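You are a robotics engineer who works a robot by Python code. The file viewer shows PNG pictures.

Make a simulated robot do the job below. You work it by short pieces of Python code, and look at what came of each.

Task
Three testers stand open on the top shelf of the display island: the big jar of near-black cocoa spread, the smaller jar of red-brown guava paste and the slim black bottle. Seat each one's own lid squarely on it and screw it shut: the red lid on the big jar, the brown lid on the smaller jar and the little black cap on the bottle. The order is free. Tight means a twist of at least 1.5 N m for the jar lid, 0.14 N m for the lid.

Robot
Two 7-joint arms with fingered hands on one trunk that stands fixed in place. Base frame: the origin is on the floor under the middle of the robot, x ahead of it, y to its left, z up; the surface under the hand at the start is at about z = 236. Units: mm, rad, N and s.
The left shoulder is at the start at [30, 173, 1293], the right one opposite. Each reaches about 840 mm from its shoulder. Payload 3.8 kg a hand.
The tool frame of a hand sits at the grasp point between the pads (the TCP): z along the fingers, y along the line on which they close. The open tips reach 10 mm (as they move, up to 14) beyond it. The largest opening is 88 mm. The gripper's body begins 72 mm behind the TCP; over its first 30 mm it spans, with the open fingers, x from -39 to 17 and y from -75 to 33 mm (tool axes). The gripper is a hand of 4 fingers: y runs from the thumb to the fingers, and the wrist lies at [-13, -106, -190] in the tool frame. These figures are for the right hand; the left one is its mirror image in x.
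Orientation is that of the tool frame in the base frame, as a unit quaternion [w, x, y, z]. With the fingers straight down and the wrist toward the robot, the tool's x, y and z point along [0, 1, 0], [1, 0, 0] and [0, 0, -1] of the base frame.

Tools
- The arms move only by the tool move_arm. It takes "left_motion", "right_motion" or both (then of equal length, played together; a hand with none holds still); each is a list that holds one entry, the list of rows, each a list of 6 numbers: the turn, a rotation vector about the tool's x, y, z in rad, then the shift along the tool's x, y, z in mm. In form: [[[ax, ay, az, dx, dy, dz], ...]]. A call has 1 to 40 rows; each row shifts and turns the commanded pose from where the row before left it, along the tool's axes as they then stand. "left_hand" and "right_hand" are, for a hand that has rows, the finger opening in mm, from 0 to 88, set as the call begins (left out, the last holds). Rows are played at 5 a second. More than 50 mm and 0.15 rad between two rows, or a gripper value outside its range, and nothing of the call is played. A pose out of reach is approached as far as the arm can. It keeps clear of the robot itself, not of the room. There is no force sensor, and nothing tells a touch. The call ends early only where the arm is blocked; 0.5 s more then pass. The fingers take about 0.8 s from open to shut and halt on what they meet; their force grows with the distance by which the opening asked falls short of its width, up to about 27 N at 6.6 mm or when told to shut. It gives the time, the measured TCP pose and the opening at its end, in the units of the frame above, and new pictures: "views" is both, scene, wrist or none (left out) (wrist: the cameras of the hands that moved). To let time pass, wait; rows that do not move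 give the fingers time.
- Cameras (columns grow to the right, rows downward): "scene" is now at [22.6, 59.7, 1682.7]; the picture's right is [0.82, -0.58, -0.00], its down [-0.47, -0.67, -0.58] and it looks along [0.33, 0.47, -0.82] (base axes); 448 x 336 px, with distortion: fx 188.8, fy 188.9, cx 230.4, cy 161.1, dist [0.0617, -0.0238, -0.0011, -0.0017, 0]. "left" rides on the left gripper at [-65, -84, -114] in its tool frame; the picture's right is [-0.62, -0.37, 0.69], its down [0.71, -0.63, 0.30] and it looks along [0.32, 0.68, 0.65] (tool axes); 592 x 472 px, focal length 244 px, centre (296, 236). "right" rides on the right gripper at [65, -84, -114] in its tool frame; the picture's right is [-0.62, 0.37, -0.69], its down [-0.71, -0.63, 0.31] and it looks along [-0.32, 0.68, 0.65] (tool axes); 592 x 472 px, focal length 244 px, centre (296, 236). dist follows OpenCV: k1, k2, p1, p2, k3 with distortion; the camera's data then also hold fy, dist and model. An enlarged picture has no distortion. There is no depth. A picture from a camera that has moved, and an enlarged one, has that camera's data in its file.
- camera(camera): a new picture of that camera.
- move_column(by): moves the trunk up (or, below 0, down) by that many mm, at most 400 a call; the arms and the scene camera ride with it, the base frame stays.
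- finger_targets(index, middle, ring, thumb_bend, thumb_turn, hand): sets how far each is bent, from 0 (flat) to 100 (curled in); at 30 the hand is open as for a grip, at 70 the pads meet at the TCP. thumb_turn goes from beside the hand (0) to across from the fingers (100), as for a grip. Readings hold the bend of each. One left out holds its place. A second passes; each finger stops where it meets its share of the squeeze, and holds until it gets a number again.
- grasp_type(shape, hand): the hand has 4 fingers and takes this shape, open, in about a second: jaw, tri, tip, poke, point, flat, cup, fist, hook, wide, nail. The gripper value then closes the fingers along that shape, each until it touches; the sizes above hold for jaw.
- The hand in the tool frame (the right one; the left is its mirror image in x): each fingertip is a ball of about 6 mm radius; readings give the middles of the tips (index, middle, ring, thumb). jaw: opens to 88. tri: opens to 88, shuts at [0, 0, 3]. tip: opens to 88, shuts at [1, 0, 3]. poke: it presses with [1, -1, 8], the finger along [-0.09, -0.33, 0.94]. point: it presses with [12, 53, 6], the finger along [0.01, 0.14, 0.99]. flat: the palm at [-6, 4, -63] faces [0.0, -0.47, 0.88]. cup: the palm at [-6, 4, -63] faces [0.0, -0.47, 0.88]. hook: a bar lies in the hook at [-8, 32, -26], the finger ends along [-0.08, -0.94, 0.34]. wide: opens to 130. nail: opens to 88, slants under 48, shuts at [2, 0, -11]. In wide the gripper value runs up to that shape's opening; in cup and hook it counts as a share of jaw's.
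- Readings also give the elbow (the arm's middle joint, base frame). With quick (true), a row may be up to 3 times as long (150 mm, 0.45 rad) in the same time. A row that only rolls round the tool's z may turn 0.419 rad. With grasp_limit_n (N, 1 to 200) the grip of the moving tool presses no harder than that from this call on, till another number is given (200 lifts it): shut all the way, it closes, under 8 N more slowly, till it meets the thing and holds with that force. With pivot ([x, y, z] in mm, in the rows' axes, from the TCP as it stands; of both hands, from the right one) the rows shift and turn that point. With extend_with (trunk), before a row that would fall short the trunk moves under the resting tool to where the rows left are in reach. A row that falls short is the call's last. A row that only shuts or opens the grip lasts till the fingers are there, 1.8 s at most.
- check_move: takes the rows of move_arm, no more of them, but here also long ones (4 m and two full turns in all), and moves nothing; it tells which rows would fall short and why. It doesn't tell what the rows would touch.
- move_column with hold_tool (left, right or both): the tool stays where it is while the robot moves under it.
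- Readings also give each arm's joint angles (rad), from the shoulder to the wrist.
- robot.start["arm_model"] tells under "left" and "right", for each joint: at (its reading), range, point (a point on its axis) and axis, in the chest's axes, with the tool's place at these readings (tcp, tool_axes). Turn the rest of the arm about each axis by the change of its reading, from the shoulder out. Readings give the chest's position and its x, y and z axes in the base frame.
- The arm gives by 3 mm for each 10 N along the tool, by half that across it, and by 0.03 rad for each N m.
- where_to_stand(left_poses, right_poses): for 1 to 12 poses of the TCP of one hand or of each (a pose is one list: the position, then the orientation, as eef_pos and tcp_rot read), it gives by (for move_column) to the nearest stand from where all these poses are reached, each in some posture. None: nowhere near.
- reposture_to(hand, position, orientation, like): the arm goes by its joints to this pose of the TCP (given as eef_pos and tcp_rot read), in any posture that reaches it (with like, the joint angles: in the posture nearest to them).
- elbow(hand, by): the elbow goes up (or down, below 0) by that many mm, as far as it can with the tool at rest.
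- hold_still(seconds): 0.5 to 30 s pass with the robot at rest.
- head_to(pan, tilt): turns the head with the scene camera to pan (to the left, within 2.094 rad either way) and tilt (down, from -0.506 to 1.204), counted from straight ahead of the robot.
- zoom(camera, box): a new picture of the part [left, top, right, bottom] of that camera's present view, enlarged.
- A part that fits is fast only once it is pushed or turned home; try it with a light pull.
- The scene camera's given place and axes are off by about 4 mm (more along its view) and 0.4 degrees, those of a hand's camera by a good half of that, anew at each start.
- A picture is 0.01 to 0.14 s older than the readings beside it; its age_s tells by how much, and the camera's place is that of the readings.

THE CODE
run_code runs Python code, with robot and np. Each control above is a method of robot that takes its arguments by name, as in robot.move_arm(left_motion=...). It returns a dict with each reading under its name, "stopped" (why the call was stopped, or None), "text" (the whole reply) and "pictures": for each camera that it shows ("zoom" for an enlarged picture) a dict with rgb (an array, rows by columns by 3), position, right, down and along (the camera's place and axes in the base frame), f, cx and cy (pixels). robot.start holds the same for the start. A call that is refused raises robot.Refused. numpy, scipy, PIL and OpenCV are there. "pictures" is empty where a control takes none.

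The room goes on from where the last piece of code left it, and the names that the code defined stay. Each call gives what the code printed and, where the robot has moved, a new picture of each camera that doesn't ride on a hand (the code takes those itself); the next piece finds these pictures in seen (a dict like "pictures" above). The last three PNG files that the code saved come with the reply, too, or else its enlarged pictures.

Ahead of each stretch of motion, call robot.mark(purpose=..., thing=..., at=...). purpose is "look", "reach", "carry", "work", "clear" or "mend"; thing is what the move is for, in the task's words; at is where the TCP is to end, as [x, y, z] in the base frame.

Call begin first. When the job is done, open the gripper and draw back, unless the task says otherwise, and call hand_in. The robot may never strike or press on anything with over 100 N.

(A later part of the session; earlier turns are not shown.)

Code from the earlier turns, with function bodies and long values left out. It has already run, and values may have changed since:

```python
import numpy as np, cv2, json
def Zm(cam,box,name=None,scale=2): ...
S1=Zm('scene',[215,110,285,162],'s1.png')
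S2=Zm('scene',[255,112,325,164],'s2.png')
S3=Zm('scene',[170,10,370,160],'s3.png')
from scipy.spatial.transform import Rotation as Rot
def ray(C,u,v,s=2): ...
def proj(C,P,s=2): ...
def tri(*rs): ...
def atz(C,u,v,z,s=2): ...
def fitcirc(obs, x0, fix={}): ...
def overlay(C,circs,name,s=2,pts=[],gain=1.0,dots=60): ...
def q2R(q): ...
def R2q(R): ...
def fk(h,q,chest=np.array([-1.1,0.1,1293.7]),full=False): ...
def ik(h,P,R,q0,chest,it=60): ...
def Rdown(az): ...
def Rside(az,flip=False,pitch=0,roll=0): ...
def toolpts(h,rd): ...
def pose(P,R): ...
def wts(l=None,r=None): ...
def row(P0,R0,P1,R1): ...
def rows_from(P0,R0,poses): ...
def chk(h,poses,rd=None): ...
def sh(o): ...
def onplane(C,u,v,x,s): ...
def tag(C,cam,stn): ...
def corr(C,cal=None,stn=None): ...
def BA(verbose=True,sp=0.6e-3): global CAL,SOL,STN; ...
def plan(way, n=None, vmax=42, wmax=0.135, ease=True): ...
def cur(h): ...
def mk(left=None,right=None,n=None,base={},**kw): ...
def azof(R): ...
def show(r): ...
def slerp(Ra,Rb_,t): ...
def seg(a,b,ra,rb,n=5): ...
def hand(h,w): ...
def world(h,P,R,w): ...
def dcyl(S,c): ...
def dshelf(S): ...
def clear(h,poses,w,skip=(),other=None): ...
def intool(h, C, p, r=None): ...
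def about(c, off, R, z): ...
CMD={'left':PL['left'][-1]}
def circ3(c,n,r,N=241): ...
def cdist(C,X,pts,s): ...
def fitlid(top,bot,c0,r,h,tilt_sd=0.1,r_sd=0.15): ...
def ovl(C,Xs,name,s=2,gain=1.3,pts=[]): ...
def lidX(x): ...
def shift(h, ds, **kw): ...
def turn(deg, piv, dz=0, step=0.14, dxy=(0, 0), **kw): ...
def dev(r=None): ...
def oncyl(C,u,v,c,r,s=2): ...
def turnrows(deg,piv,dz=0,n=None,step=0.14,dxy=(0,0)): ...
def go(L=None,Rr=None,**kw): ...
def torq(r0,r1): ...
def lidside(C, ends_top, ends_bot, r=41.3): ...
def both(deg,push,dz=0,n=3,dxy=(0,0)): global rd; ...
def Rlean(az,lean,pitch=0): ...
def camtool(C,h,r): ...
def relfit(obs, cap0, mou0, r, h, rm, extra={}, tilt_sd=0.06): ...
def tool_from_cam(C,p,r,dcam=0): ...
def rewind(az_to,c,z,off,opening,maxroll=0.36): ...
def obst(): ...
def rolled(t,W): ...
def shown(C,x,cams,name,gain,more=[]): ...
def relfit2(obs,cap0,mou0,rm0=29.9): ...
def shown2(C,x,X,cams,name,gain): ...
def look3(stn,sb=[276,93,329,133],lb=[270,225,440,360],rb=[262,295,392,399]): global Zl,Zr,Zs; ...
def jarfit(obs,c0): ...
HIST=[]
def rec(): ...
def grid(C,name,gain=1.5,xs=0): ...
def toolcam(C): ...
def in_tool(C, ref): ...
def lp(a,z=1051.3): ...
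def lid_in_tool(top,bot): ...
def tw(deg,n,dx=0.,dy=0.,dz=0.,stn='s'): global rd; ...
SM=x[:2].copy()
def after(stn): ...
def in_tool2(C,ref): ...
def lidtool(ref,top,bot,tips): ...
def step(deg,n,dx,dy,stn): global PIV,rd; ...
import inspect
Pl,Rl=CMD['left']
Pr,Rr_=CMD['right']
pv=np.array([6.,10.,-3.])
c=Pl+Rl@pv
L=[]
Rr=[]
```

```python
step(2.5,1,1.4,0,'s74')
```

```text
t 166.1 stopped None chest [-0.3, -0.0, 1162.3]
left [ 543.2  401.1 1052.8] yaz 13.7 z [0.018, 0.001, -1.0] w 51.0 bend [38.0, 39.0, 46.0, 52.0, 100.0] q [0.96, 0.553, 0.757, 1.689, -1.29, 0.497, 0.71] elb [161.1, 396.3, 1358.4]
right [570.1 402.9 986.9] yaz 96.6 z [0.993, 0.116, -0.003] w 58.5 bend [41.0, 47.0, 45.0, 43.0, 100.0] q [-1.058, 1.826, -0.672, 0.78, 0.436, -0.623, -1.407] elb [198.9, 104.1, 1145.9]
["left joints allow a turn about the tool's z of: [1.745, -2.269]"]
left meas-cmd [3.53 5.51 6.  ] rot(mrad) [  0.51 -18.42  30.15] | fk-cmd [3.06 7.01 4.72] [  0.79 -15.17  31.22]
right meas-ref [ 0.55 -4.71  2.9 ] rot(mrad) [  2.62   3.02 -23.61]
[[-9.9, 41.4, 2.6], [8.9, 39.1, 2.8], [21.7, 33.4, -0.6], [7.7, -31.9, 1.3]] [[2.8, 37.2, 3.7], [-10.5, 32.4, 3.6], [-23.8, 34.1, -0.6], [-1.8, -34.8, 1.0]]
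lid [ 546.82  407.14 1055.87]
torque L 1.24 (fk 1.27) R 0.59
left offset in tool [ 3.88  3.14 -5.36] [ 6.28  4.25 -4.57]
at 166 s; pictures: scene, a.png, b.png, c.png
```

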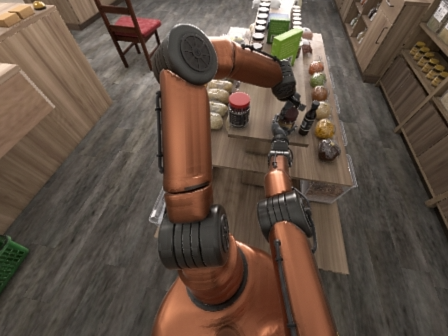

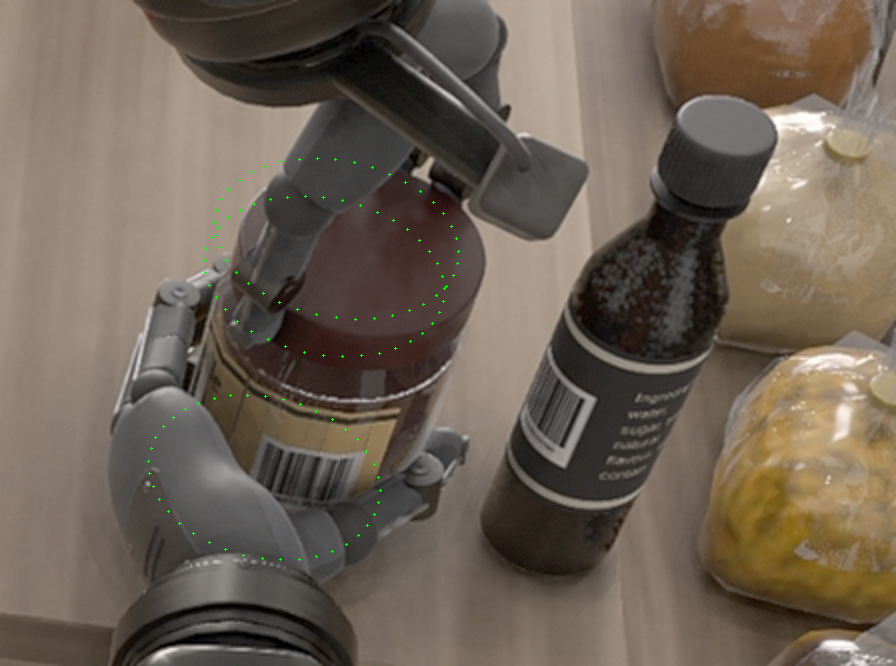

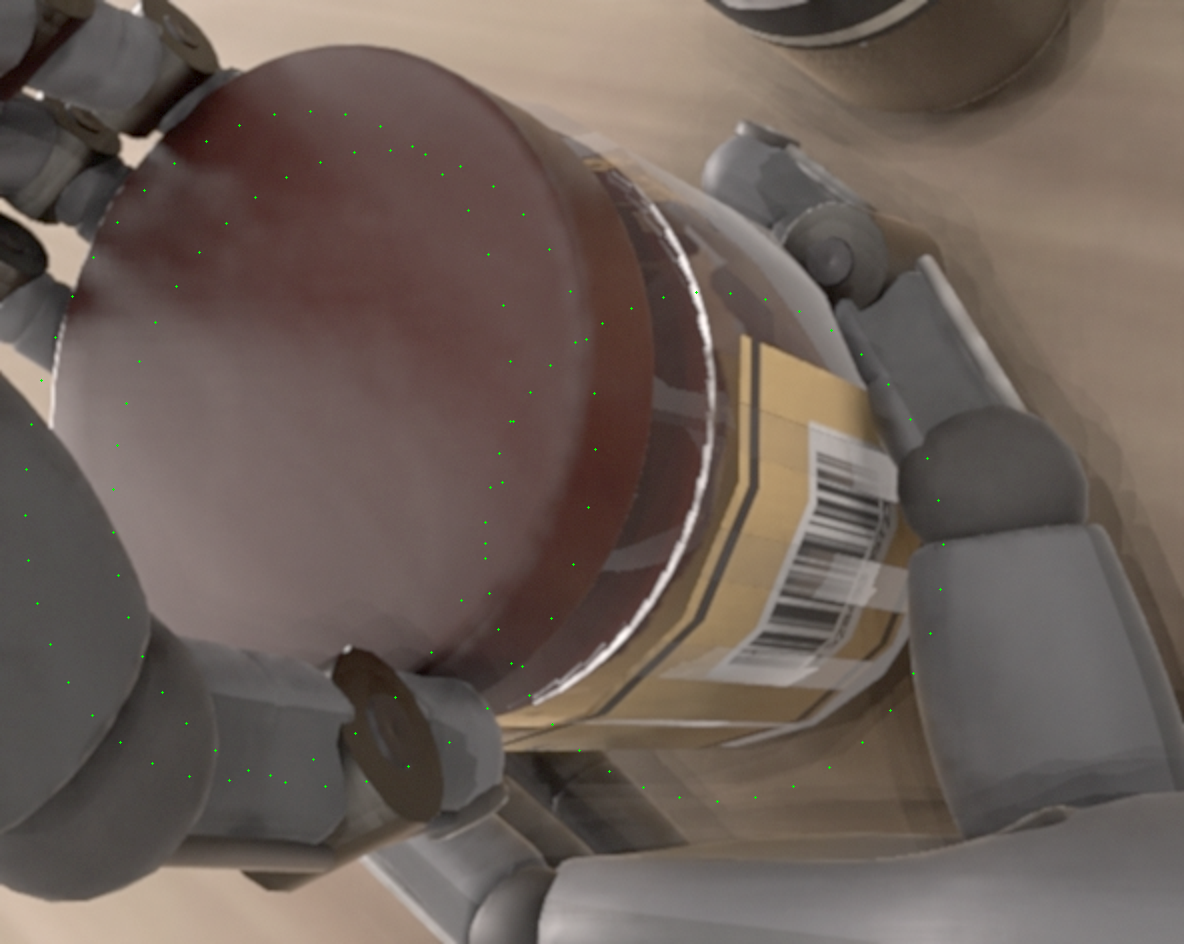

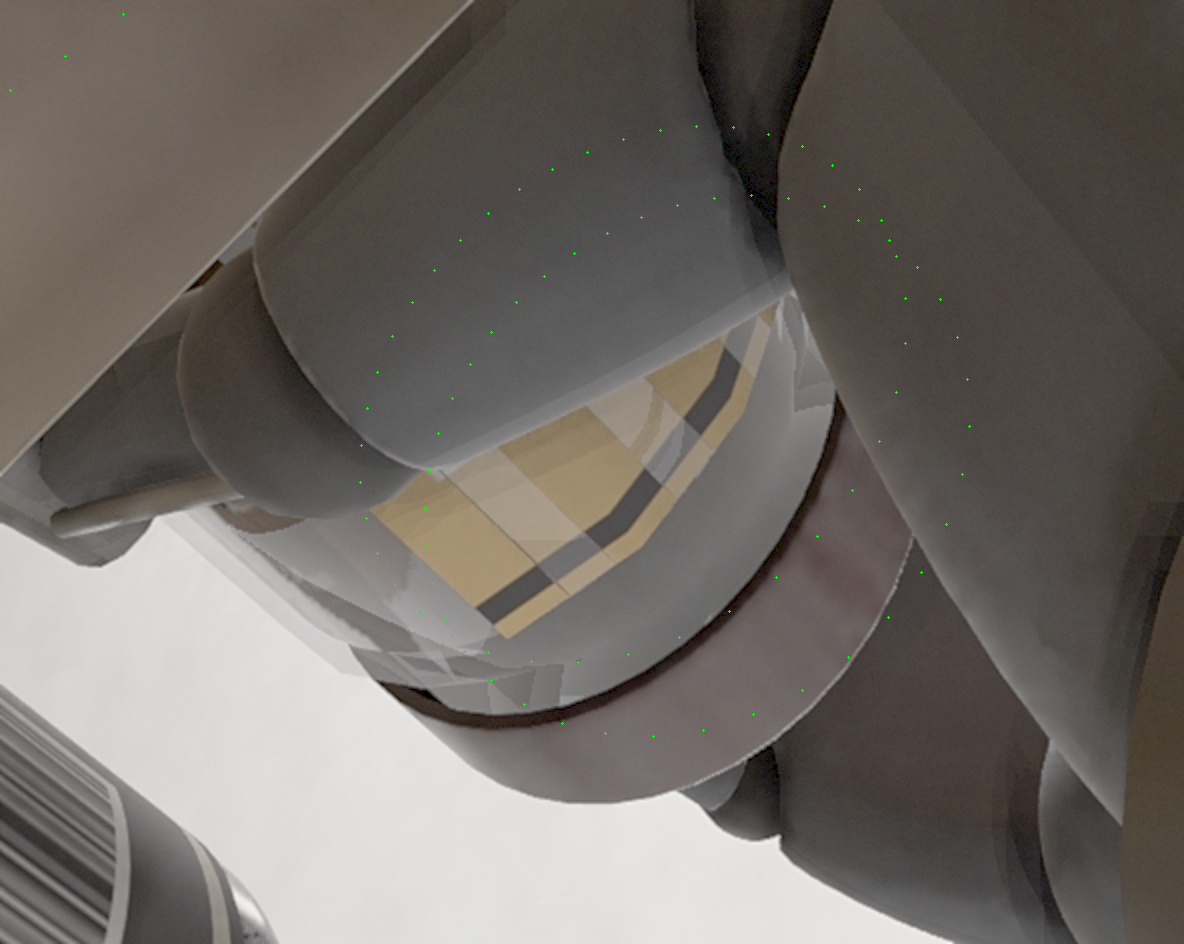

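```python
for h in HIST: print(h[:7])
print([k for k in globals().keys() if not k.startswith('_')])
```

```text
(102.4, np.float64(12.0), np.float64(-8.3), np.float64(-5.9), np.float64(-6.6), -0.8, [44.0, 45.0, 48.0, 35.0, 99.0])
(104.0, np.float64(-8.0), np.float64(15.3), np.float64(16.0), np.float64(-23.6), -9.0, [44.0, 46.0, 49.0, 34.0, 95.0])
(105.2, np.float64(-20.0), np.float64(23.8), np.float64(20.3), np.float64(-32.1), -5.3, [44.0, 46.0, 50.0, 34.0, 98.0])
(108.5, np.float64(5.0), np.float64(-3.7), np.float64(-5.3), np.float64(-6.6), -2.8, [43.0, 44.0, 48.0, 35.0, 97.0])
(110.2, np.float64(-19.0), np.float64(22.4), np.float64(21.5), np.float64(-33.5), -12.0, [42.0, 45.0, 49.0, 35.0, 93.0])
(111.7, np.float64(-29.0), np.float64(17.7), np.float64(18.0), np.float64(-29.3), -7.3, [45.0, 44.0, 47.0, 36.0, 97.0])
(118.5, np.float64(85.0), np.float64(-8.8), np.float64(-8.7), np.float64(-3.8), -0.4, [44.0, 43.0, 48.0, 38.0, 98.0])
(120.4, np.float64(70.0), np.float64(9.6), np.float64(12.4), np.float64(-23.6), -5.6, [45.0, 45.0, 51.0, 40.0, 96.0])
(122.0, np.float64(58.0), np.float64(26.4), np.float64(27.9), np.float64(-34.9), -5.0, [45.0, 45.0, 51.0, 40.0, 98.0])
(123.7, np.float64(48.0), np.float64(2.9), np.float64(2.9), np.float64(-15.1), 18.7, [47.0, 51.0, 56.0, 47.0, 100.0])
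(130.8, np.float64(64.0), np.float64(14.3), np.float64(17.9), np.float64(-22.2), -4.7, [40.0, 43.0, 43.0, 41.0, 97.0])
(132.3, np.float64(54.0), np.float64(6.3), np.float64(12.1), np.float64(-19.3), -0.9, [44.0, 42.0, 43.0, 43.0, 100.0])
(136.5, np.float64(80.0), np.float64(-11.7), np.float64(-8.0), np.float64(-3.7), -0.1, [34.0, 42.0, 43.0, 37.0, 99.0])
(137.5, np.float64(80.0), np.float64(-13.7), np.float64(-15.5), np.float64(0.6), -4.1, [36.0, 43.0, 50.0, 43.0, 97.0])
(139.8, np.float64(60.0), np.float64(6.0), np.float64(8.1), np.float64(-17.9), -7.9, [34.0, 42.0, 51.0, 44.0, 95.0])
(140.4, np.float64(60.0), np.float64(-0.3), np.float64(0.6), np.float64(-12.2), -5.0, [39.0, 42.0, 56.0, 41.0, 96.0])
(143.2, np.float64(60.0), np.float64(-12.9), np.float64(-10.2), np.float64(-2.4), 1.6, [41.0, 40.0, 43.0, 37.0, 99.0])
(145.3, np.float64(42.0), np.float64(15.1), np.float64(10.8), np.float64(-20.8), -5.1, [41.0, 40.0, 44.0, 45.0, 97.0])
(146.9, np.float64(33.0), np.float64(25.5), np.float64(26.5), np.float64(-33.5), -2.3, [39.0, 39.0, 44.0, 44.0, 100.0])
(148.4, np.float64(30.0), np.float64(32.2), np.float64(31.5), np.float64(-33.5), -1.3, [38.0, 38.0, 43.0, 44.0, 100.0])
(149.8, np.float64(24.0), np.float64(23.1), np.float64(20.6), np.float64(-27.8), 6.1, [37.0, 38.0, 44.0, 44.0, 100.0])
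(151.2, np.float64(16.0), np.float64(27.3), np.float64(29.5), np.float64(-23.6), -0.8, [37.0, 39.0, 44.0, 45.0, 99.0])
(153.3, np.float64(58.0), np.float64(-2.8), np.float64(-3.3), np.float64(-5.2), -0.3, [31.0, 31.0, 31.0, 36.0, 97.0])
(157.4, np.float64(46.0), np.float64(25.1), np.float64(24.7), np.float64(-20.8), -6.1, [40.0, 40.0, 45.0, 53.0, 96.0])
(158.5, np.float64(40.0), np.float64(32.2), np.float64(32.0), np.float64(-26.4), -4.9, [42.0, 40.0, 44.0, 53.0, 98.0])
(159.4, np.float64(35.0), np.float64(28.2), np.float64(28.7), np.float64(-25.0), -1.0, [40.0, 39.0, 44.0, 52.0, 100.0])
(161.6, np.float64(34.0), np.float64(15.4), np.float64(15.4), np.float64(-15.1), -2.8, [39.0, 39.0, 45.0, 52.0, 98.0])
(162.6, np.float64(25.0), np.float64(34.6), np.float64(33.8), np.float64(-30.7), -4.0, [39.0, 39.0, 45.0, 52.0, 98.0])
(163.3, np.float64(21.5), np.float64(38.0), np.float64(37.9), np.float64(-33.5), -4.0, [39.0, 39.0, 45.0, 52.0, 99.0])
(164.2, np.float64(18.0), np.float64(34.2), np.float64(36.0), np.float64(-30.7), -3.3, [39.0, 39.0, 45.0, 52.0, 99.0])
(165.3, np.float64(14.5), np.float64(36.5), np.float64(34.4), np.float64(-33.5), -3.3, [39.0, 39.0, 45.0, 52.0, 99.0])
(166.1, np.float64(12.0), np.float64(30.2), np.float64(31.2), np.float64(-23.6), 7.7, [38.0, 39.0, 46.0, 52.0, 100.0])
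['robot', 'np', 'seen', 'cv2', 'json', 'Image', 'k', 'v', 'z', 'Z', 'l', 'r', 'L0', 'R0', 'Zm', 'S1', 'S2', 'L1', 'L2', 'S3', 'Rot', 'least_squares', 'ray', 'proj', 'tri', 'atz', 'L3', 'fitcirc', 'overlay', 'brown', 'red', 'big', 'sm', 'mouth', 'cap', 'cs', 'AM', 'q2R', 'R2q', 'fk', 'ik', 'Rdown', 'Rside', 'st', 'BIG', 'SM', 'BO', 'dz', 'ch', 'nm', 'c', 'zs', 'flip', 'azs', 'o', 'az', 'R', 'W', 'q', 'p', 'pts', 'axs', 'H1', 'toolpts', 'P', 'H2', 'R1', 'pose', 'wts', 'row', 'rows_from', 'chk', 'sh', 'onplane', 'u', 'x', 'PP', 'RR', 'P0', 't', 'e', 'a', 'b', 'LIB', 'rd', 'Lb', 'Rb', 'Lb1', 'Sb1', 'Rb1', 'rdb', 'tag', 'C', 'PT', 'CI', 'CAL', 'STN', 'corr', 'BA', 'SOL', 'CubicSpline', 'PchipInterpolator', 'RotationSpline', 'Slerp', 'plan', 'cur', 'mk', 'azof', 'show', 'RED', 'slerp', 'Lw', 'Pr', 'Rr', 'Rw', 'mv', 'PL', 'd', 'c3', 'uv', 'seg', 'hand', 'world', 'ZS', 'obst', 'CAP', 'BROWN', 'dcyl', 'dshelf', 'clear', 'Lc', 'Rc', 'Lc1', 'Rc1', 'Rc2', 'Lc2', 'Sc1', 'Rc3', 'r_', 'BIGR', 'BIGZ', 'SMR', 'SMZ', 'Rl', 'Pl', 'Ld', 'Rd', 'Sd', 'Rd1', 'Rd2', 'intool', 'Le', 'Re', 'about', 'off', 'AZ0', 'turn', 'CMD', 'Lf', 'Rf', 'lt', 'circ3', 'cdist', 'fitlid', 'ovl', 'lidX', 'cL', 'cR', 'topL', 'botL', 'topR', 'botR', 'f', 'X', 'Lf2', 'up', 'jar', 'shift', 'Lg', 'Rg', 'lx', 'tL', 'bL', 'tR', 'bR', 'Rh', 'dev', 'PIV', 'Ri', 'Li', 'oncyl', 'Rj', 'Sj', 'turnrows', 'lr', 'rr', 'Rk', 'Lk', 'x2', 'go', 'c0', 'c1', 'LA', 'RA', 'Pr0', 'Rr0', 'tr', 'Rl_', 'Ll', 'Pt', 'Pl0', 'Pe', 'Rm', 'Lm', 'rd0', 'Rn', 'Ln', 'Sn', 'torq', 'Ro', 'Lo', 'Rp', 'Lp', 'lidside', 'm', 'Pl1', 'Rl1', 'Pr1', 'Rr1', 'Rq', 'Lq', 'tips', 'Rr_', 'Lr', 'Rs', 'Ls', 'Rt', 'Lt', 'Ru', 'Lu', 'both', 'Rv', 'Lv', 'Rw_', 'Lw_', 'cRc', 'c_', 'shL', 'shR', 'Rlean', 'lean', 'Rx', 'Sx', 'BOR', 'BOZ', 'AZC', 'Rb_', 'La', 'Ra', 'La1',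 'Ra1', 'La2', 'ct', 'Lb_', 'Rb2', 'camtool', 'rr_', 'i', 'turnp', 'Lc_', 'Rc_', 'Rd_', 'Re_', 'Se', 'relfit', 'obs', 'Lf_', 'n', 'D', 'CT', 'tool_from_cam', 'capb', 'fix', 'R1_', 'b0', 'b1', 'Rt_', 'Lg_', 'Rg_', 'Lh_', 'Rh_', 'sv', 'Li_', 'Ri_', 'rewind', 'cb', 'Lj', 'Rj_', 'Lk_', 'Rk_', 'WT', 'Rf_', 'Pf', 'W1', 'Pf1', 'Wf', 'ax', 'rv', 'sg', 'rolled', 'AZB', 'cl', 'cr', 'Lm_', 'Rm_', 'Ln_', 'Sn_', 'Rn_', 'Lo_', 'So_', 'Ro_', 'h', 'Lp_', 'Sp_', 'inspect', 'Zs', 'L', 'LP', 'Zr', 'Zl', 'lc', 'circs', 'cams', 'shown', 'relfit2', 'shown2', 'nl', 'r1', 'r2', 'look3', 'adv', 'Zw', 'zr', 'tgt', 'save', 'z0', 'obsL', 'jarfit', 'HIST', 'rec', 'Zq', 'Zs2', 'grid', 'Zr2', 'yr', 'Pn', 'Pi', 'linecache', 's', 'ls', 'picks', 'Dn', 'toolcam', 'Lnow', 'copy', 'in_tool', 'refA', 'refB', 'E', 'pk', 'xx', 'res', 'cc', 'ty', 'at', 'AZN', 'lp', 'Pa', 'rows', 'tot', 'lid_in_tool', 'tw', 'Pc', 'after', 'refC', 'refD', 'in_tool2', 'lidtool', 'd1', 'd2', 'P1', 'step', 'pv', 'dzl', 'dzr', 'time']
at 166 s; pictures: none, as the robot has not moved
```

```python
robot.mark(purpose='clear',thing='brown lid on the smaller jar',at=[549,402,1051])
Pl,Rl=CMD['left'];Pr,Rr_=CMD['right']
Re_=Rdown(21.5);print(azof(Re_),azof(Rl))
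Pe=np.array([550.,405.,1050.6])-Re_@np.array([3.,1.,0])-[1.5,1.0,0]
print(Pl,Pe)
L=[];Rr=[]
for s in (0.5,1.0,1.0):
    Ri=Rot.from_euler('z',s*(21.5-azof(Rl)),degrees=True).as_matrix()@Rl
    L.append((Pl+s*(Pe-Pl),Ri));Rr.append((Pr+s*np.array([0,-1.0,2.4]),Rr_))
rd=go(L,Rr,left_hand=88);after('s75')
```

```text
21.5 11.989999999999995
[ 539.67  395.59 1046.8 ] [ 548.67  400.84 1050.6 ]
t 167.1 stopped None chest [0.1, -0.3, 1163.8]
left [ 548.2  401.7 1050.3] yaz 20.9 z [-0.002, -0.006, -1.0] w 92.1 bend [28.0, 27.0, 30.0, 17.0, 98.0] q [0.89, 0.564, 0.717, 1.669, -1.374, 0.576, 0.909] elb [170.3, 389.8, 1361.1]
right [569.5 404.7 986.5] yaz 98.0 z [0.99, 0.138, -0.006] w 58.1 bend [40.0, 46.0, 44.0, 44.0, 100.0] q [-1.051, 1.822, -0.674, 0.78, 0.384, -0.62, -1.37] elb [202.8, 99.1, 1148.8]
["left joints allow a turn about the tool's z of: [1.745, -2.094]", "right joints allow a turn about the tool's z of: [0.524, -0.873]"]
left meas-cmd [-0.47  0.86 -0.3 ] rot(mrad) [-6.08  1.72 -9.85] | fk-cmd [0.5  0.17 1.41] [ -3.75   0.38 -10.55]
right meas-ref [-0.05 -1.91  0.1 ] rot(mrad) [-6.04  5.25 -0.84]
[[-7.2, 53.2, -0.2], [8.6, 54.8, 0.8], [23.2, 51.5, 0.7], [-0.2, -55.0, -0.9]] [[4.7, 39.0, 5.1], [-8.9, 31.9, 3.9], [-22.8, 35.7, 0.6], [-0.7, -33.9, 1.9]]
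lid [ 551.09  408.17 1053.26]
torque L -0.09 (fk -0.12) R -0.17
left offset in tool [ 0.58 -1.89  0.9 ] [ 0.24  0.09 -1.31]
at 167 s; pictures: scene, a.png, b.png, c.png
```

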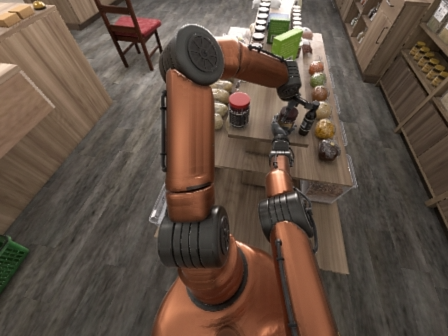

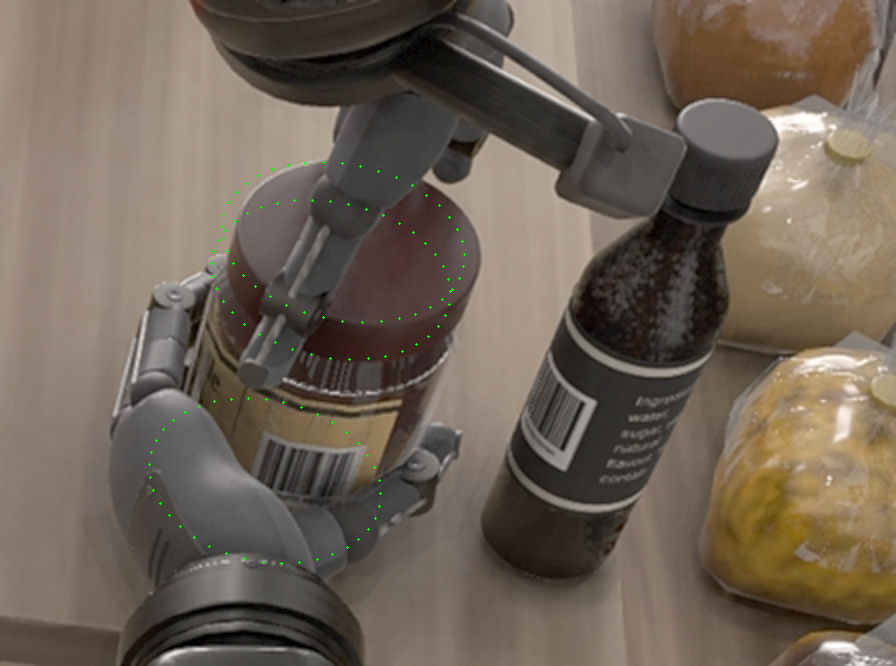

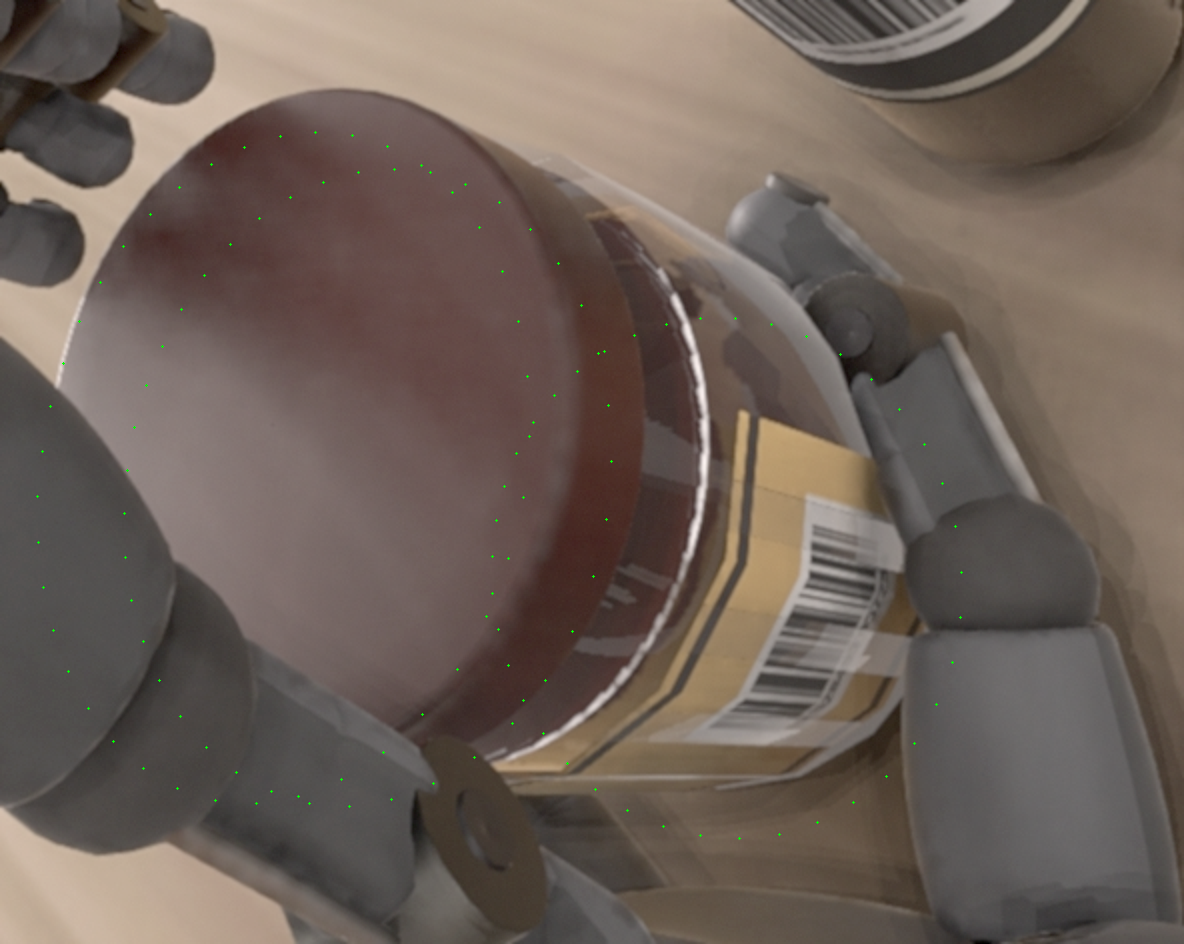

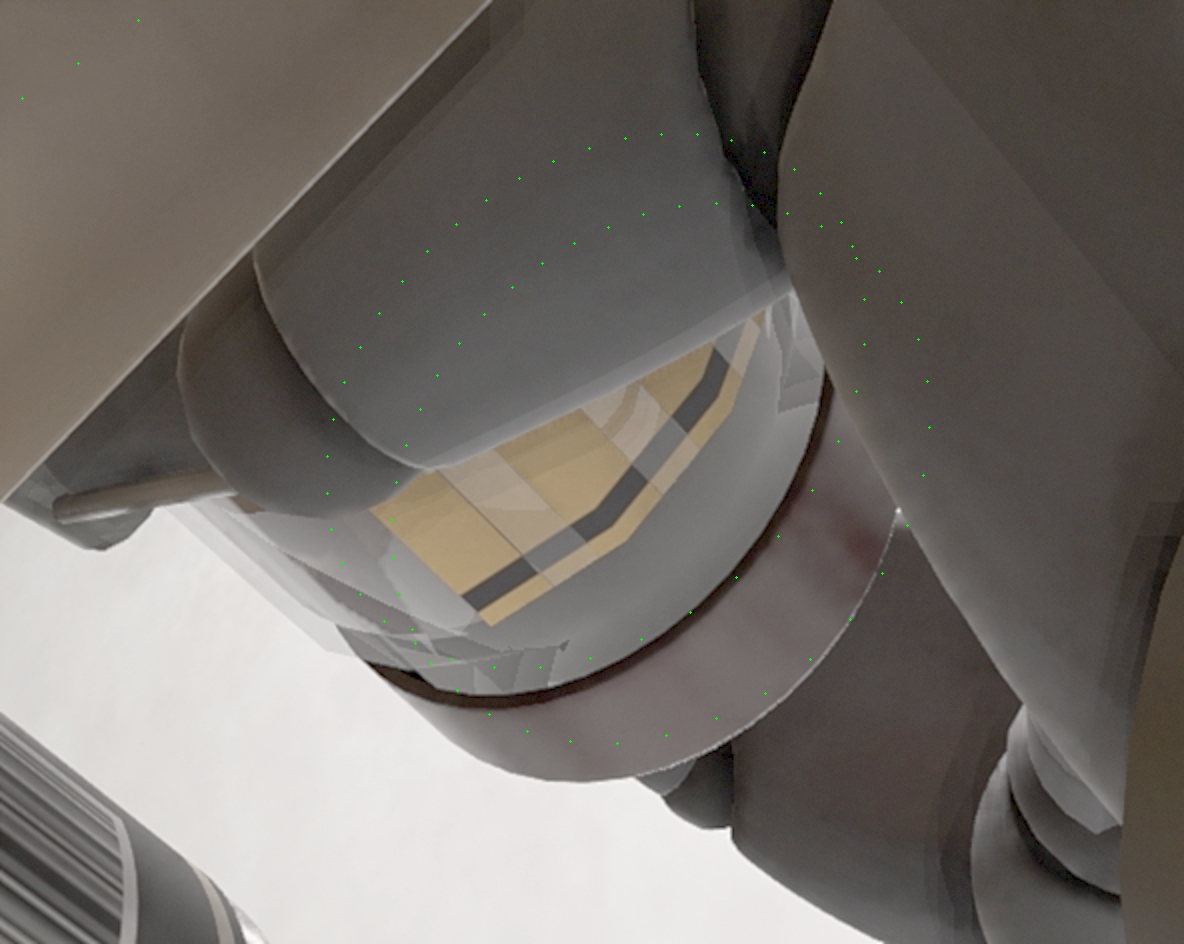

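```python
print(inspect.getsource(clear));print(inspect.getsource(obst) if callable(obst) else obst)
Pl,Rl=CMD['left'];Pr,Rr_=CMD['right']
Lup=[(Pl+d,Rl) for d in np.array([[0,0,15],[0,0,45],[-4,2,80],[-14,6,110],[-28,12,130.]])]
zb=Rr_[:,2]
Rback=[(Pr-zb*s+[0,0,u],Rr_) for s,u in [(10,0),(32,1),(62,4),(92,10),(118,18),(135,24)]]
print(robot.check_move(left_motion=[rows_from(Pl,Rl,Lup)])['text'])
print(robot.check_move(right_motion=[rows_from(Pr,Rr_,Rback)])['text'])
print(Rback[-1][0])
```

```text
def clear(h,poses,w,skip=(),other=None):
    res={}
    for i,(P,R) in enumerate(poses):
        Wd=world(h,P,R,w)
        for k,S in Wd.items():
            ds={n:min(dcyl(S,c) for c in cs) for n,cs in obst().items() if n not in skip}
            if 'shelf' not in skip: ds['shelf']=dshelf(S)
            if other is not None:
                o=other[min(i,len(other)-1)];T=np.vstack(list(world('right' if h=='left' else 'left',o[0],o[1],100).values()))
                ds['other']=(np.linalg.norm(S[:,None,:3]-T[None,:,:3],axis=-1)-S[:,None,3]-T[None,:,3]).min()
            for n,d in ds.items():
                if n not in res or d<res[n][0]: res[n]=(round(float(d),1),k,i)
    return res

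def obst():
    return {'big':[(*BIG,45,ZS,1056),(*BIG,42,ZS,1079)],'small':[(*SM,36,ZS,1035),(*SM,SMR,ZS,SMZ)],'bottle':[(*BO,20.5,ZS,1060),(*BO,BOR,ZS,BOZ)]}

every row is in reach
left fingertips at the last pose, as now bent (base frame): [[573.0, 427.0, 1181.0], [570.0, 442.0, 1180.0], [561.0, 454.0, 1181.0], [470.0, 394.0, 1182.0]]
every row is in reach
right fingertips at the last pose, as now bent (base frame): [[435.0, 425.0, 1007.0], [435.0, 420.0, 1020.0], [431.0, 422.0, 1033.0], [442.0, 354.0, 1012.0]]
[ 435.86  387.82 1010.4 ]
at 167 s; pictures: scene
```

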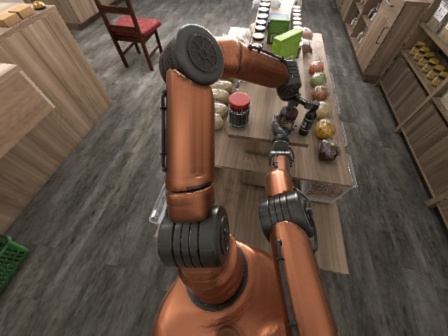

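```python
SM[:]=[551,405]
print(clear('left',Lup,92,skip=('small',)),clear('right',[CMD['right']]+Rback,82,skip=('small',)))
robot.mark(purpose='clear',thing='smaller jar and its brown lid',at=[float(x) for x in Lup[-1][0]])
rd=go(Lup,[CMD['right']]*len(Lup),right_hand=82)
show(rd);print(rd['right_fingertips'])
Zs=Zm('scene',[266,94,326,142],'a.png');Zl=Zm('left',[200,230,440,420],'b.png');Zr=Zm('right',[200,200,500,440],'c.png')
```

```text
{'big': (132.9, 'palm', 0), 'bottle': (46.6, 'fing', 0), 'shelf': (96.6, 'fing', 0)} {'big': (67.2, 'fing', 6), 'bottle': (4.6, 'thumb', 0), 'shelf': (9.4, 'palm', 1)}
t 168.7 stopped None chest [0.4, 0.2, 1163.8]
left [ 521.1  414.1 1181.7] yaz 20.9 z [0.001, -0.006, -1.0] w 88.4 bend [30.0, 30.0, 30.0, 34.0, 97.0] q [1.051, 0.353, 0.948, 1.567, -0.956, 0.77, 0.524] elb [119.7, 367.7, 1406.4]
right [570.  406.7 986.4] yaz 97.9 z [0.991, 0.137, 0.001] w 78.6 bend [33.0, 32.0, 33.0, 36.0, 97.0] q [-1.051, 1.829, -0.675, 0.77, 0.398, -0.625, -1.384] elb [201.5, 99.6, 1146.0]
["left joints allow a turn about the tool's z of: [1.571, -1.92]", "right joints allow a turn about the tool's z of: [0.524, -0.873]"]
[[4.5, 46.9, 3.1], [-8.8, 46.9, 3.3], [-22.9, 47.4, -0.4], [0.2, -47.5, 1.7]]
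at 169 s; pictures: scene, a.png, b.png, c.png
```

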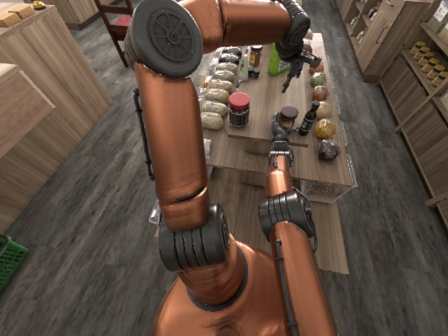

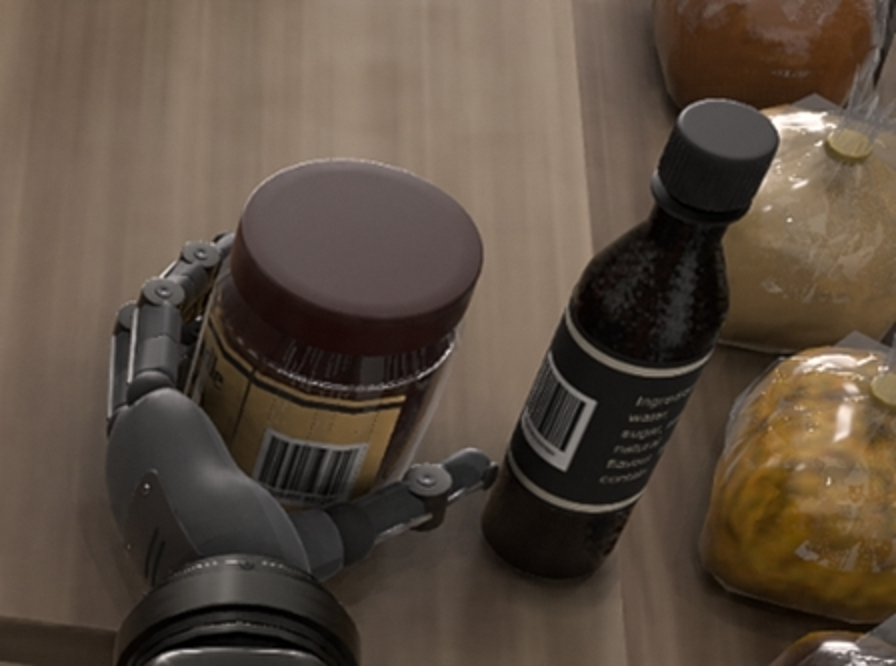

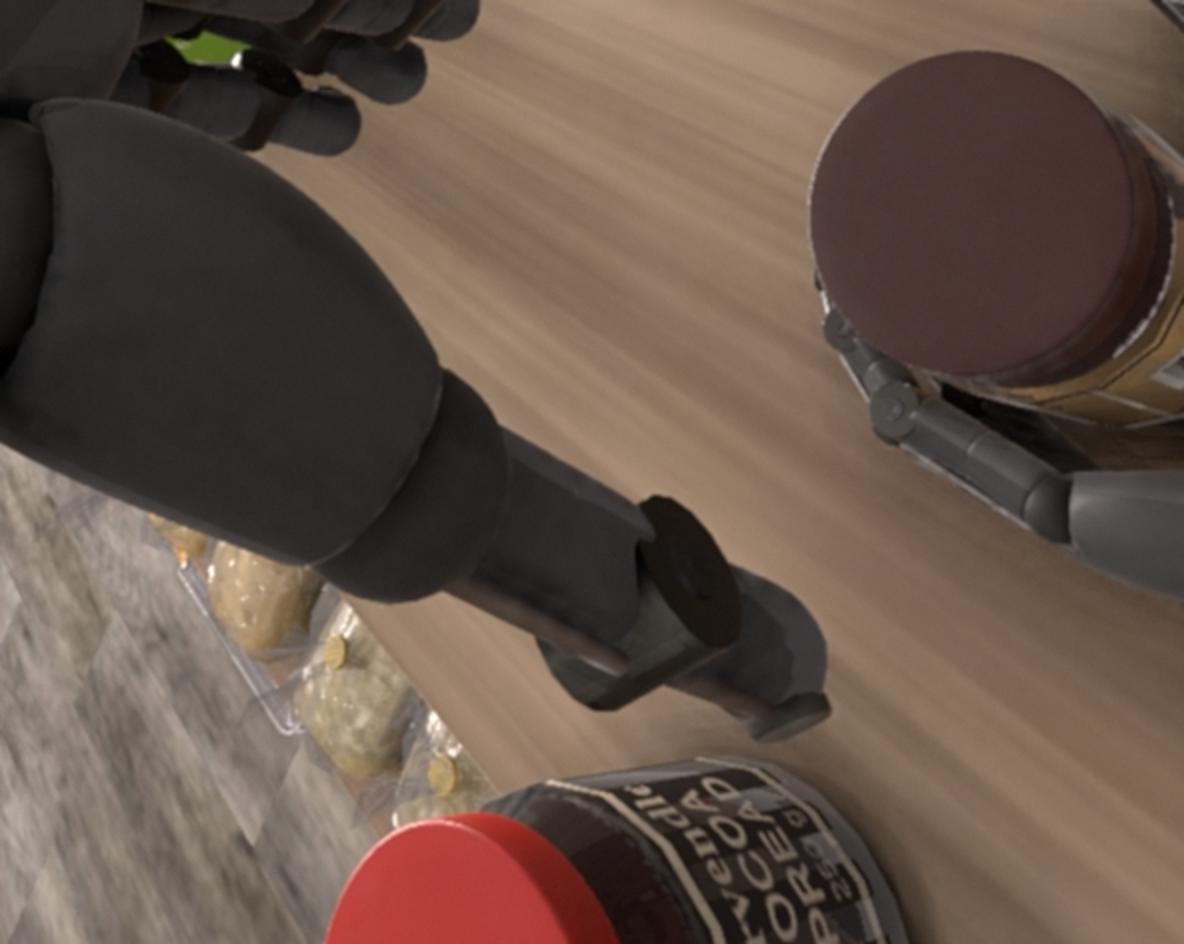

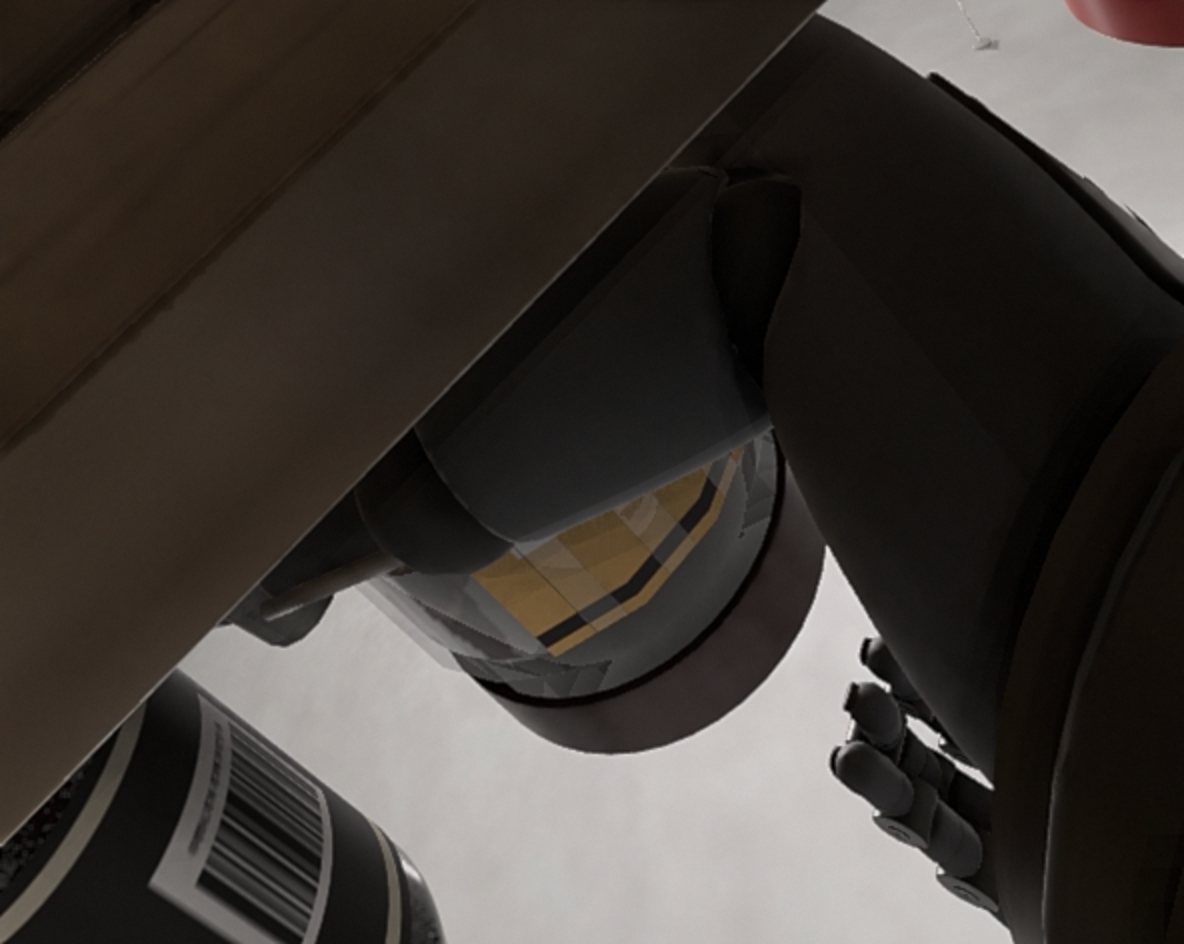

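```python
robot.mark(purpose='clear',thing='smaller jar',at=[float(x) for x in Rback[-1][0]])
rd=go(None,Rback)
show(rd)
Zs=Zm('scene',[222,85,342,160],'a.png');Zr=Zm('right',[150,120,500,440],'b.png');Zl=Zm('left',[250,170,592,472],'c.png')
```

```text
t 170.4 stopped None chest [1.6, -0.5, 1164.0]
left [ 521.2  414.1 1181.4] yaz 20.9 z [0.001, -0.003, -1.0] w 88.4 bend [30.0, 30.0, 30.0, 34.0, 97.0] q [1.049, 0.354, 0.946, 1.569, -0.958, 0.766, 0.525] elb [119.7, 367.7, 1406.4]
right [ 435.9  386.5 1009.6] yaz 97.9 z [0.991, 0.137, 0.001] w 80.0 bend [32.0, 32.0, 33.0, 36.0, 97.0] q [-1.368, 1.548, -0.497, 1.471, 0.468, -0.962, -1.431] elb [109.2, 129.2, 1248.7]
["right joints allow a turn about the tool's z of: [1.396, -0.175]"]
at 170 s; pictures: scene, a.png, b.png, c.png
```

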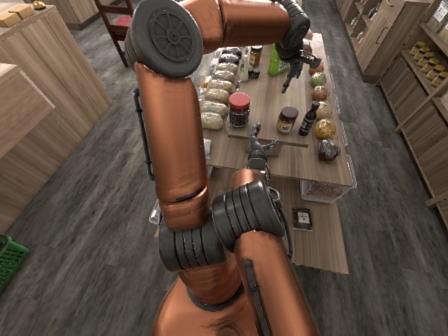

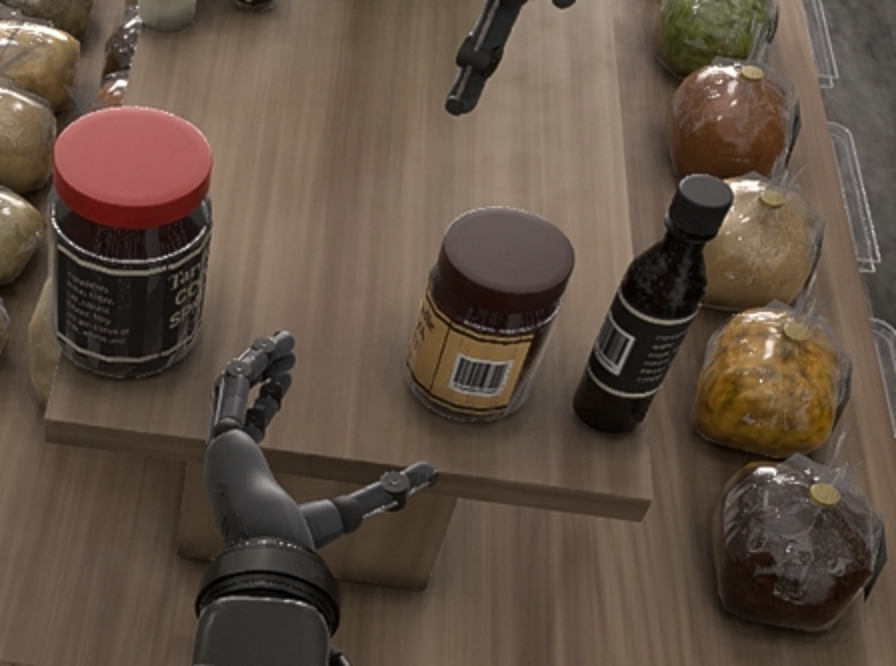

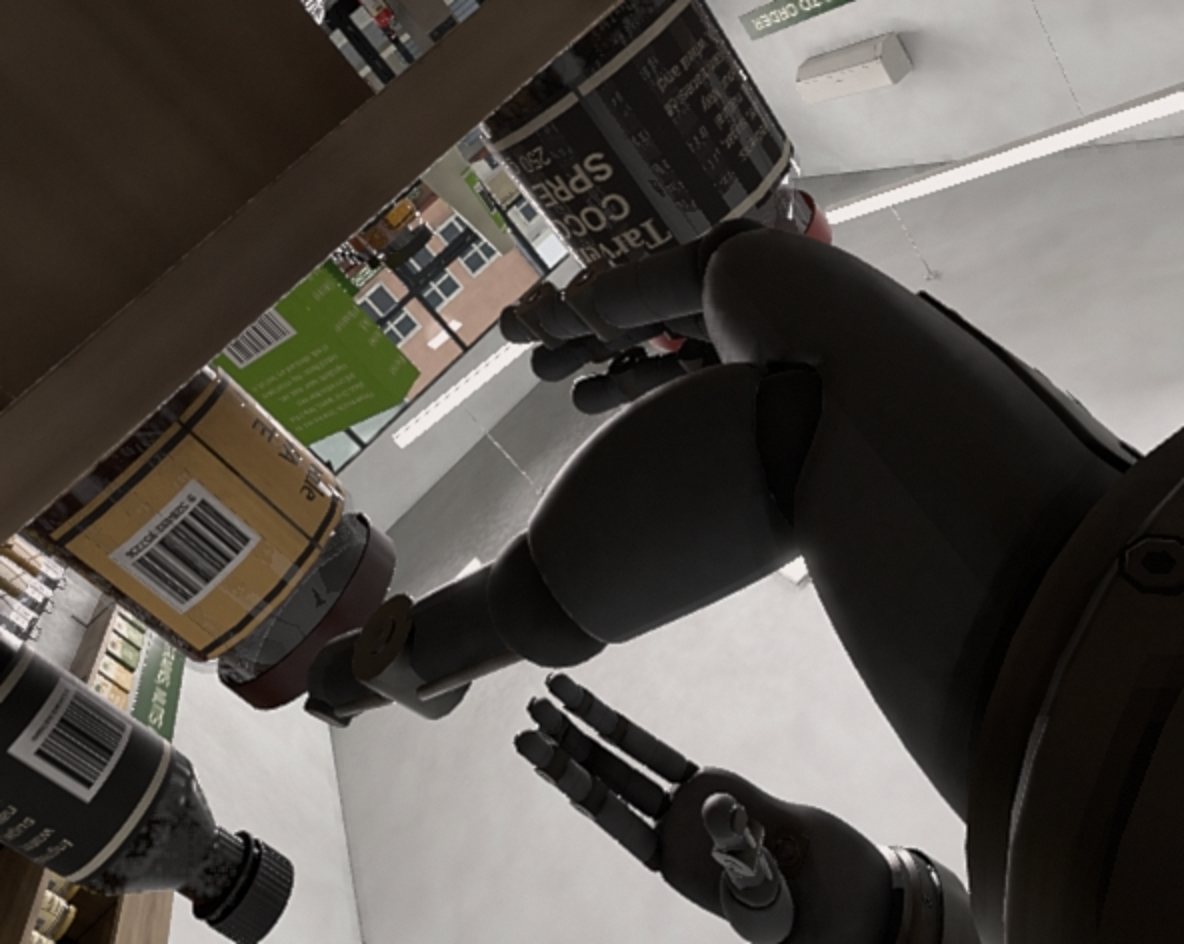

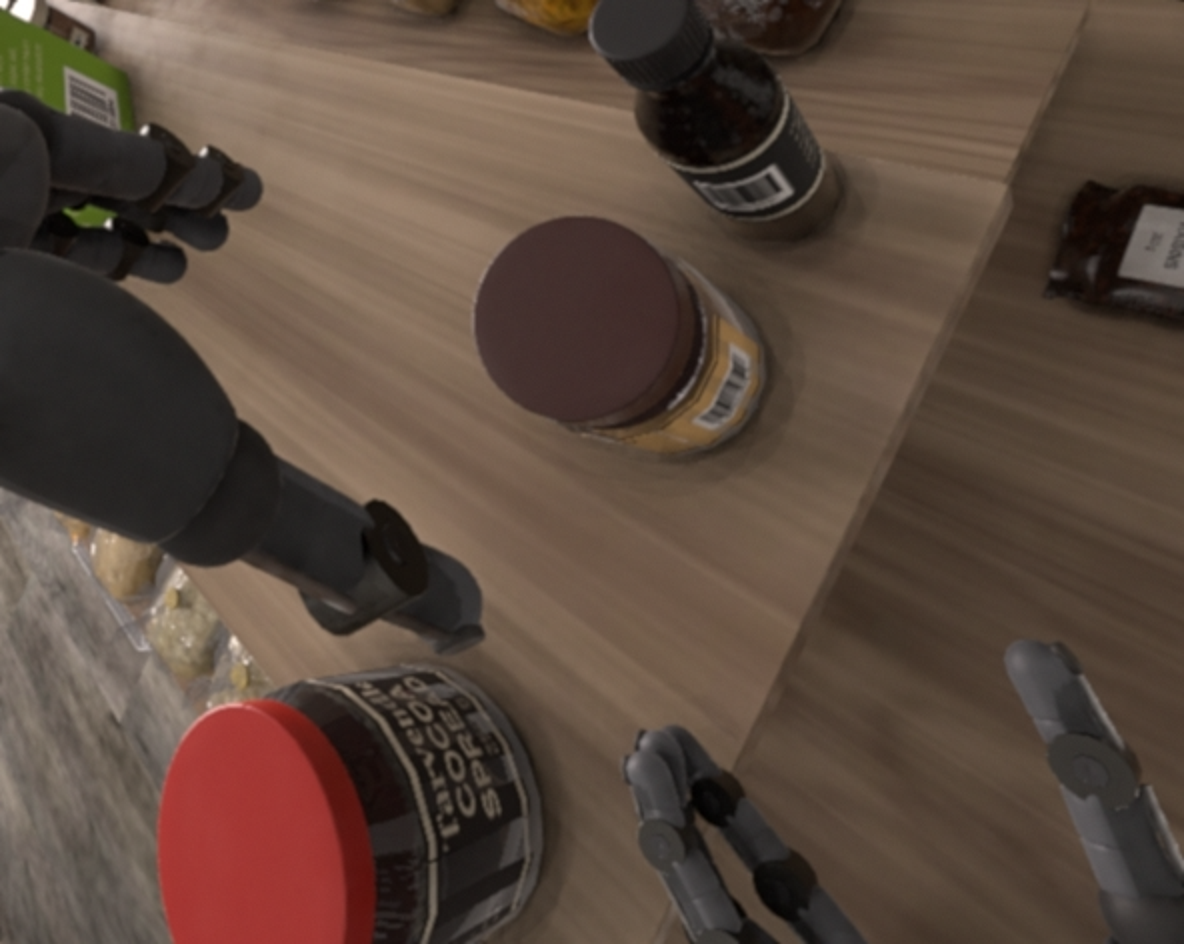

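```python
from PIL import Image
def warp_to(src,dst,z=990):
    h,w=dst['rgb'].shape[:2]
    u,v=np.meshgrid(np.arange(w),np.arange(h))
    d=np.array(dst['along'])+((u-dst['cx'])/dst['f'])[...,None]*np.array(dst['right'])+((v-dst['cy'])/dst['f'])[...,None]*np.array(dst['down'])
    p=np.array(dst['position']);X=p+d*((z-p[2])/d[...,2])[...,None]
    q=X-np.array(src['position']);a=q@np.array(src['along'])
    return cv2.remap(np.ascontiguousarray(src['rgb']),(src['cx']+src['f']*(q@np.array(src['right']))/a).astype('f4'),(src['cy']+src['f']*(q@np.array(src['down']))/a).astype('f4'),cv2.INTER_LINEAR)
now=Zm('scene',[200,30,360,170])
for n,S in (('S1',S1),('S2',S2),('S3',S3)): print(n,S['rgb'].shape,S['f'],S['position'])
Image.fromarray(np.hstack([warp_to(S1,now),now['rgb']])).save('a.png')
Image.fromarray(S2['rgb']).save('b.png')
Image.fromarray(np.hstack([robot.start['pictures']['scene']['rgb'],seen['scene']['rgb']])).resize((1792,672),Image.LANCZOS).save('c.png')
```

```text
S1 (333, 448, 3) 1210.7 [  22.6   59.7 1682.7]
S2 (333, 448, 3) 1213.7 [  22.6   59.7 1682.7]
S3 (333, 448, 3) 430.2 [  22.6   59.7 1682.7]
at 170 s; pictures: a.png, b.png, c.png
```

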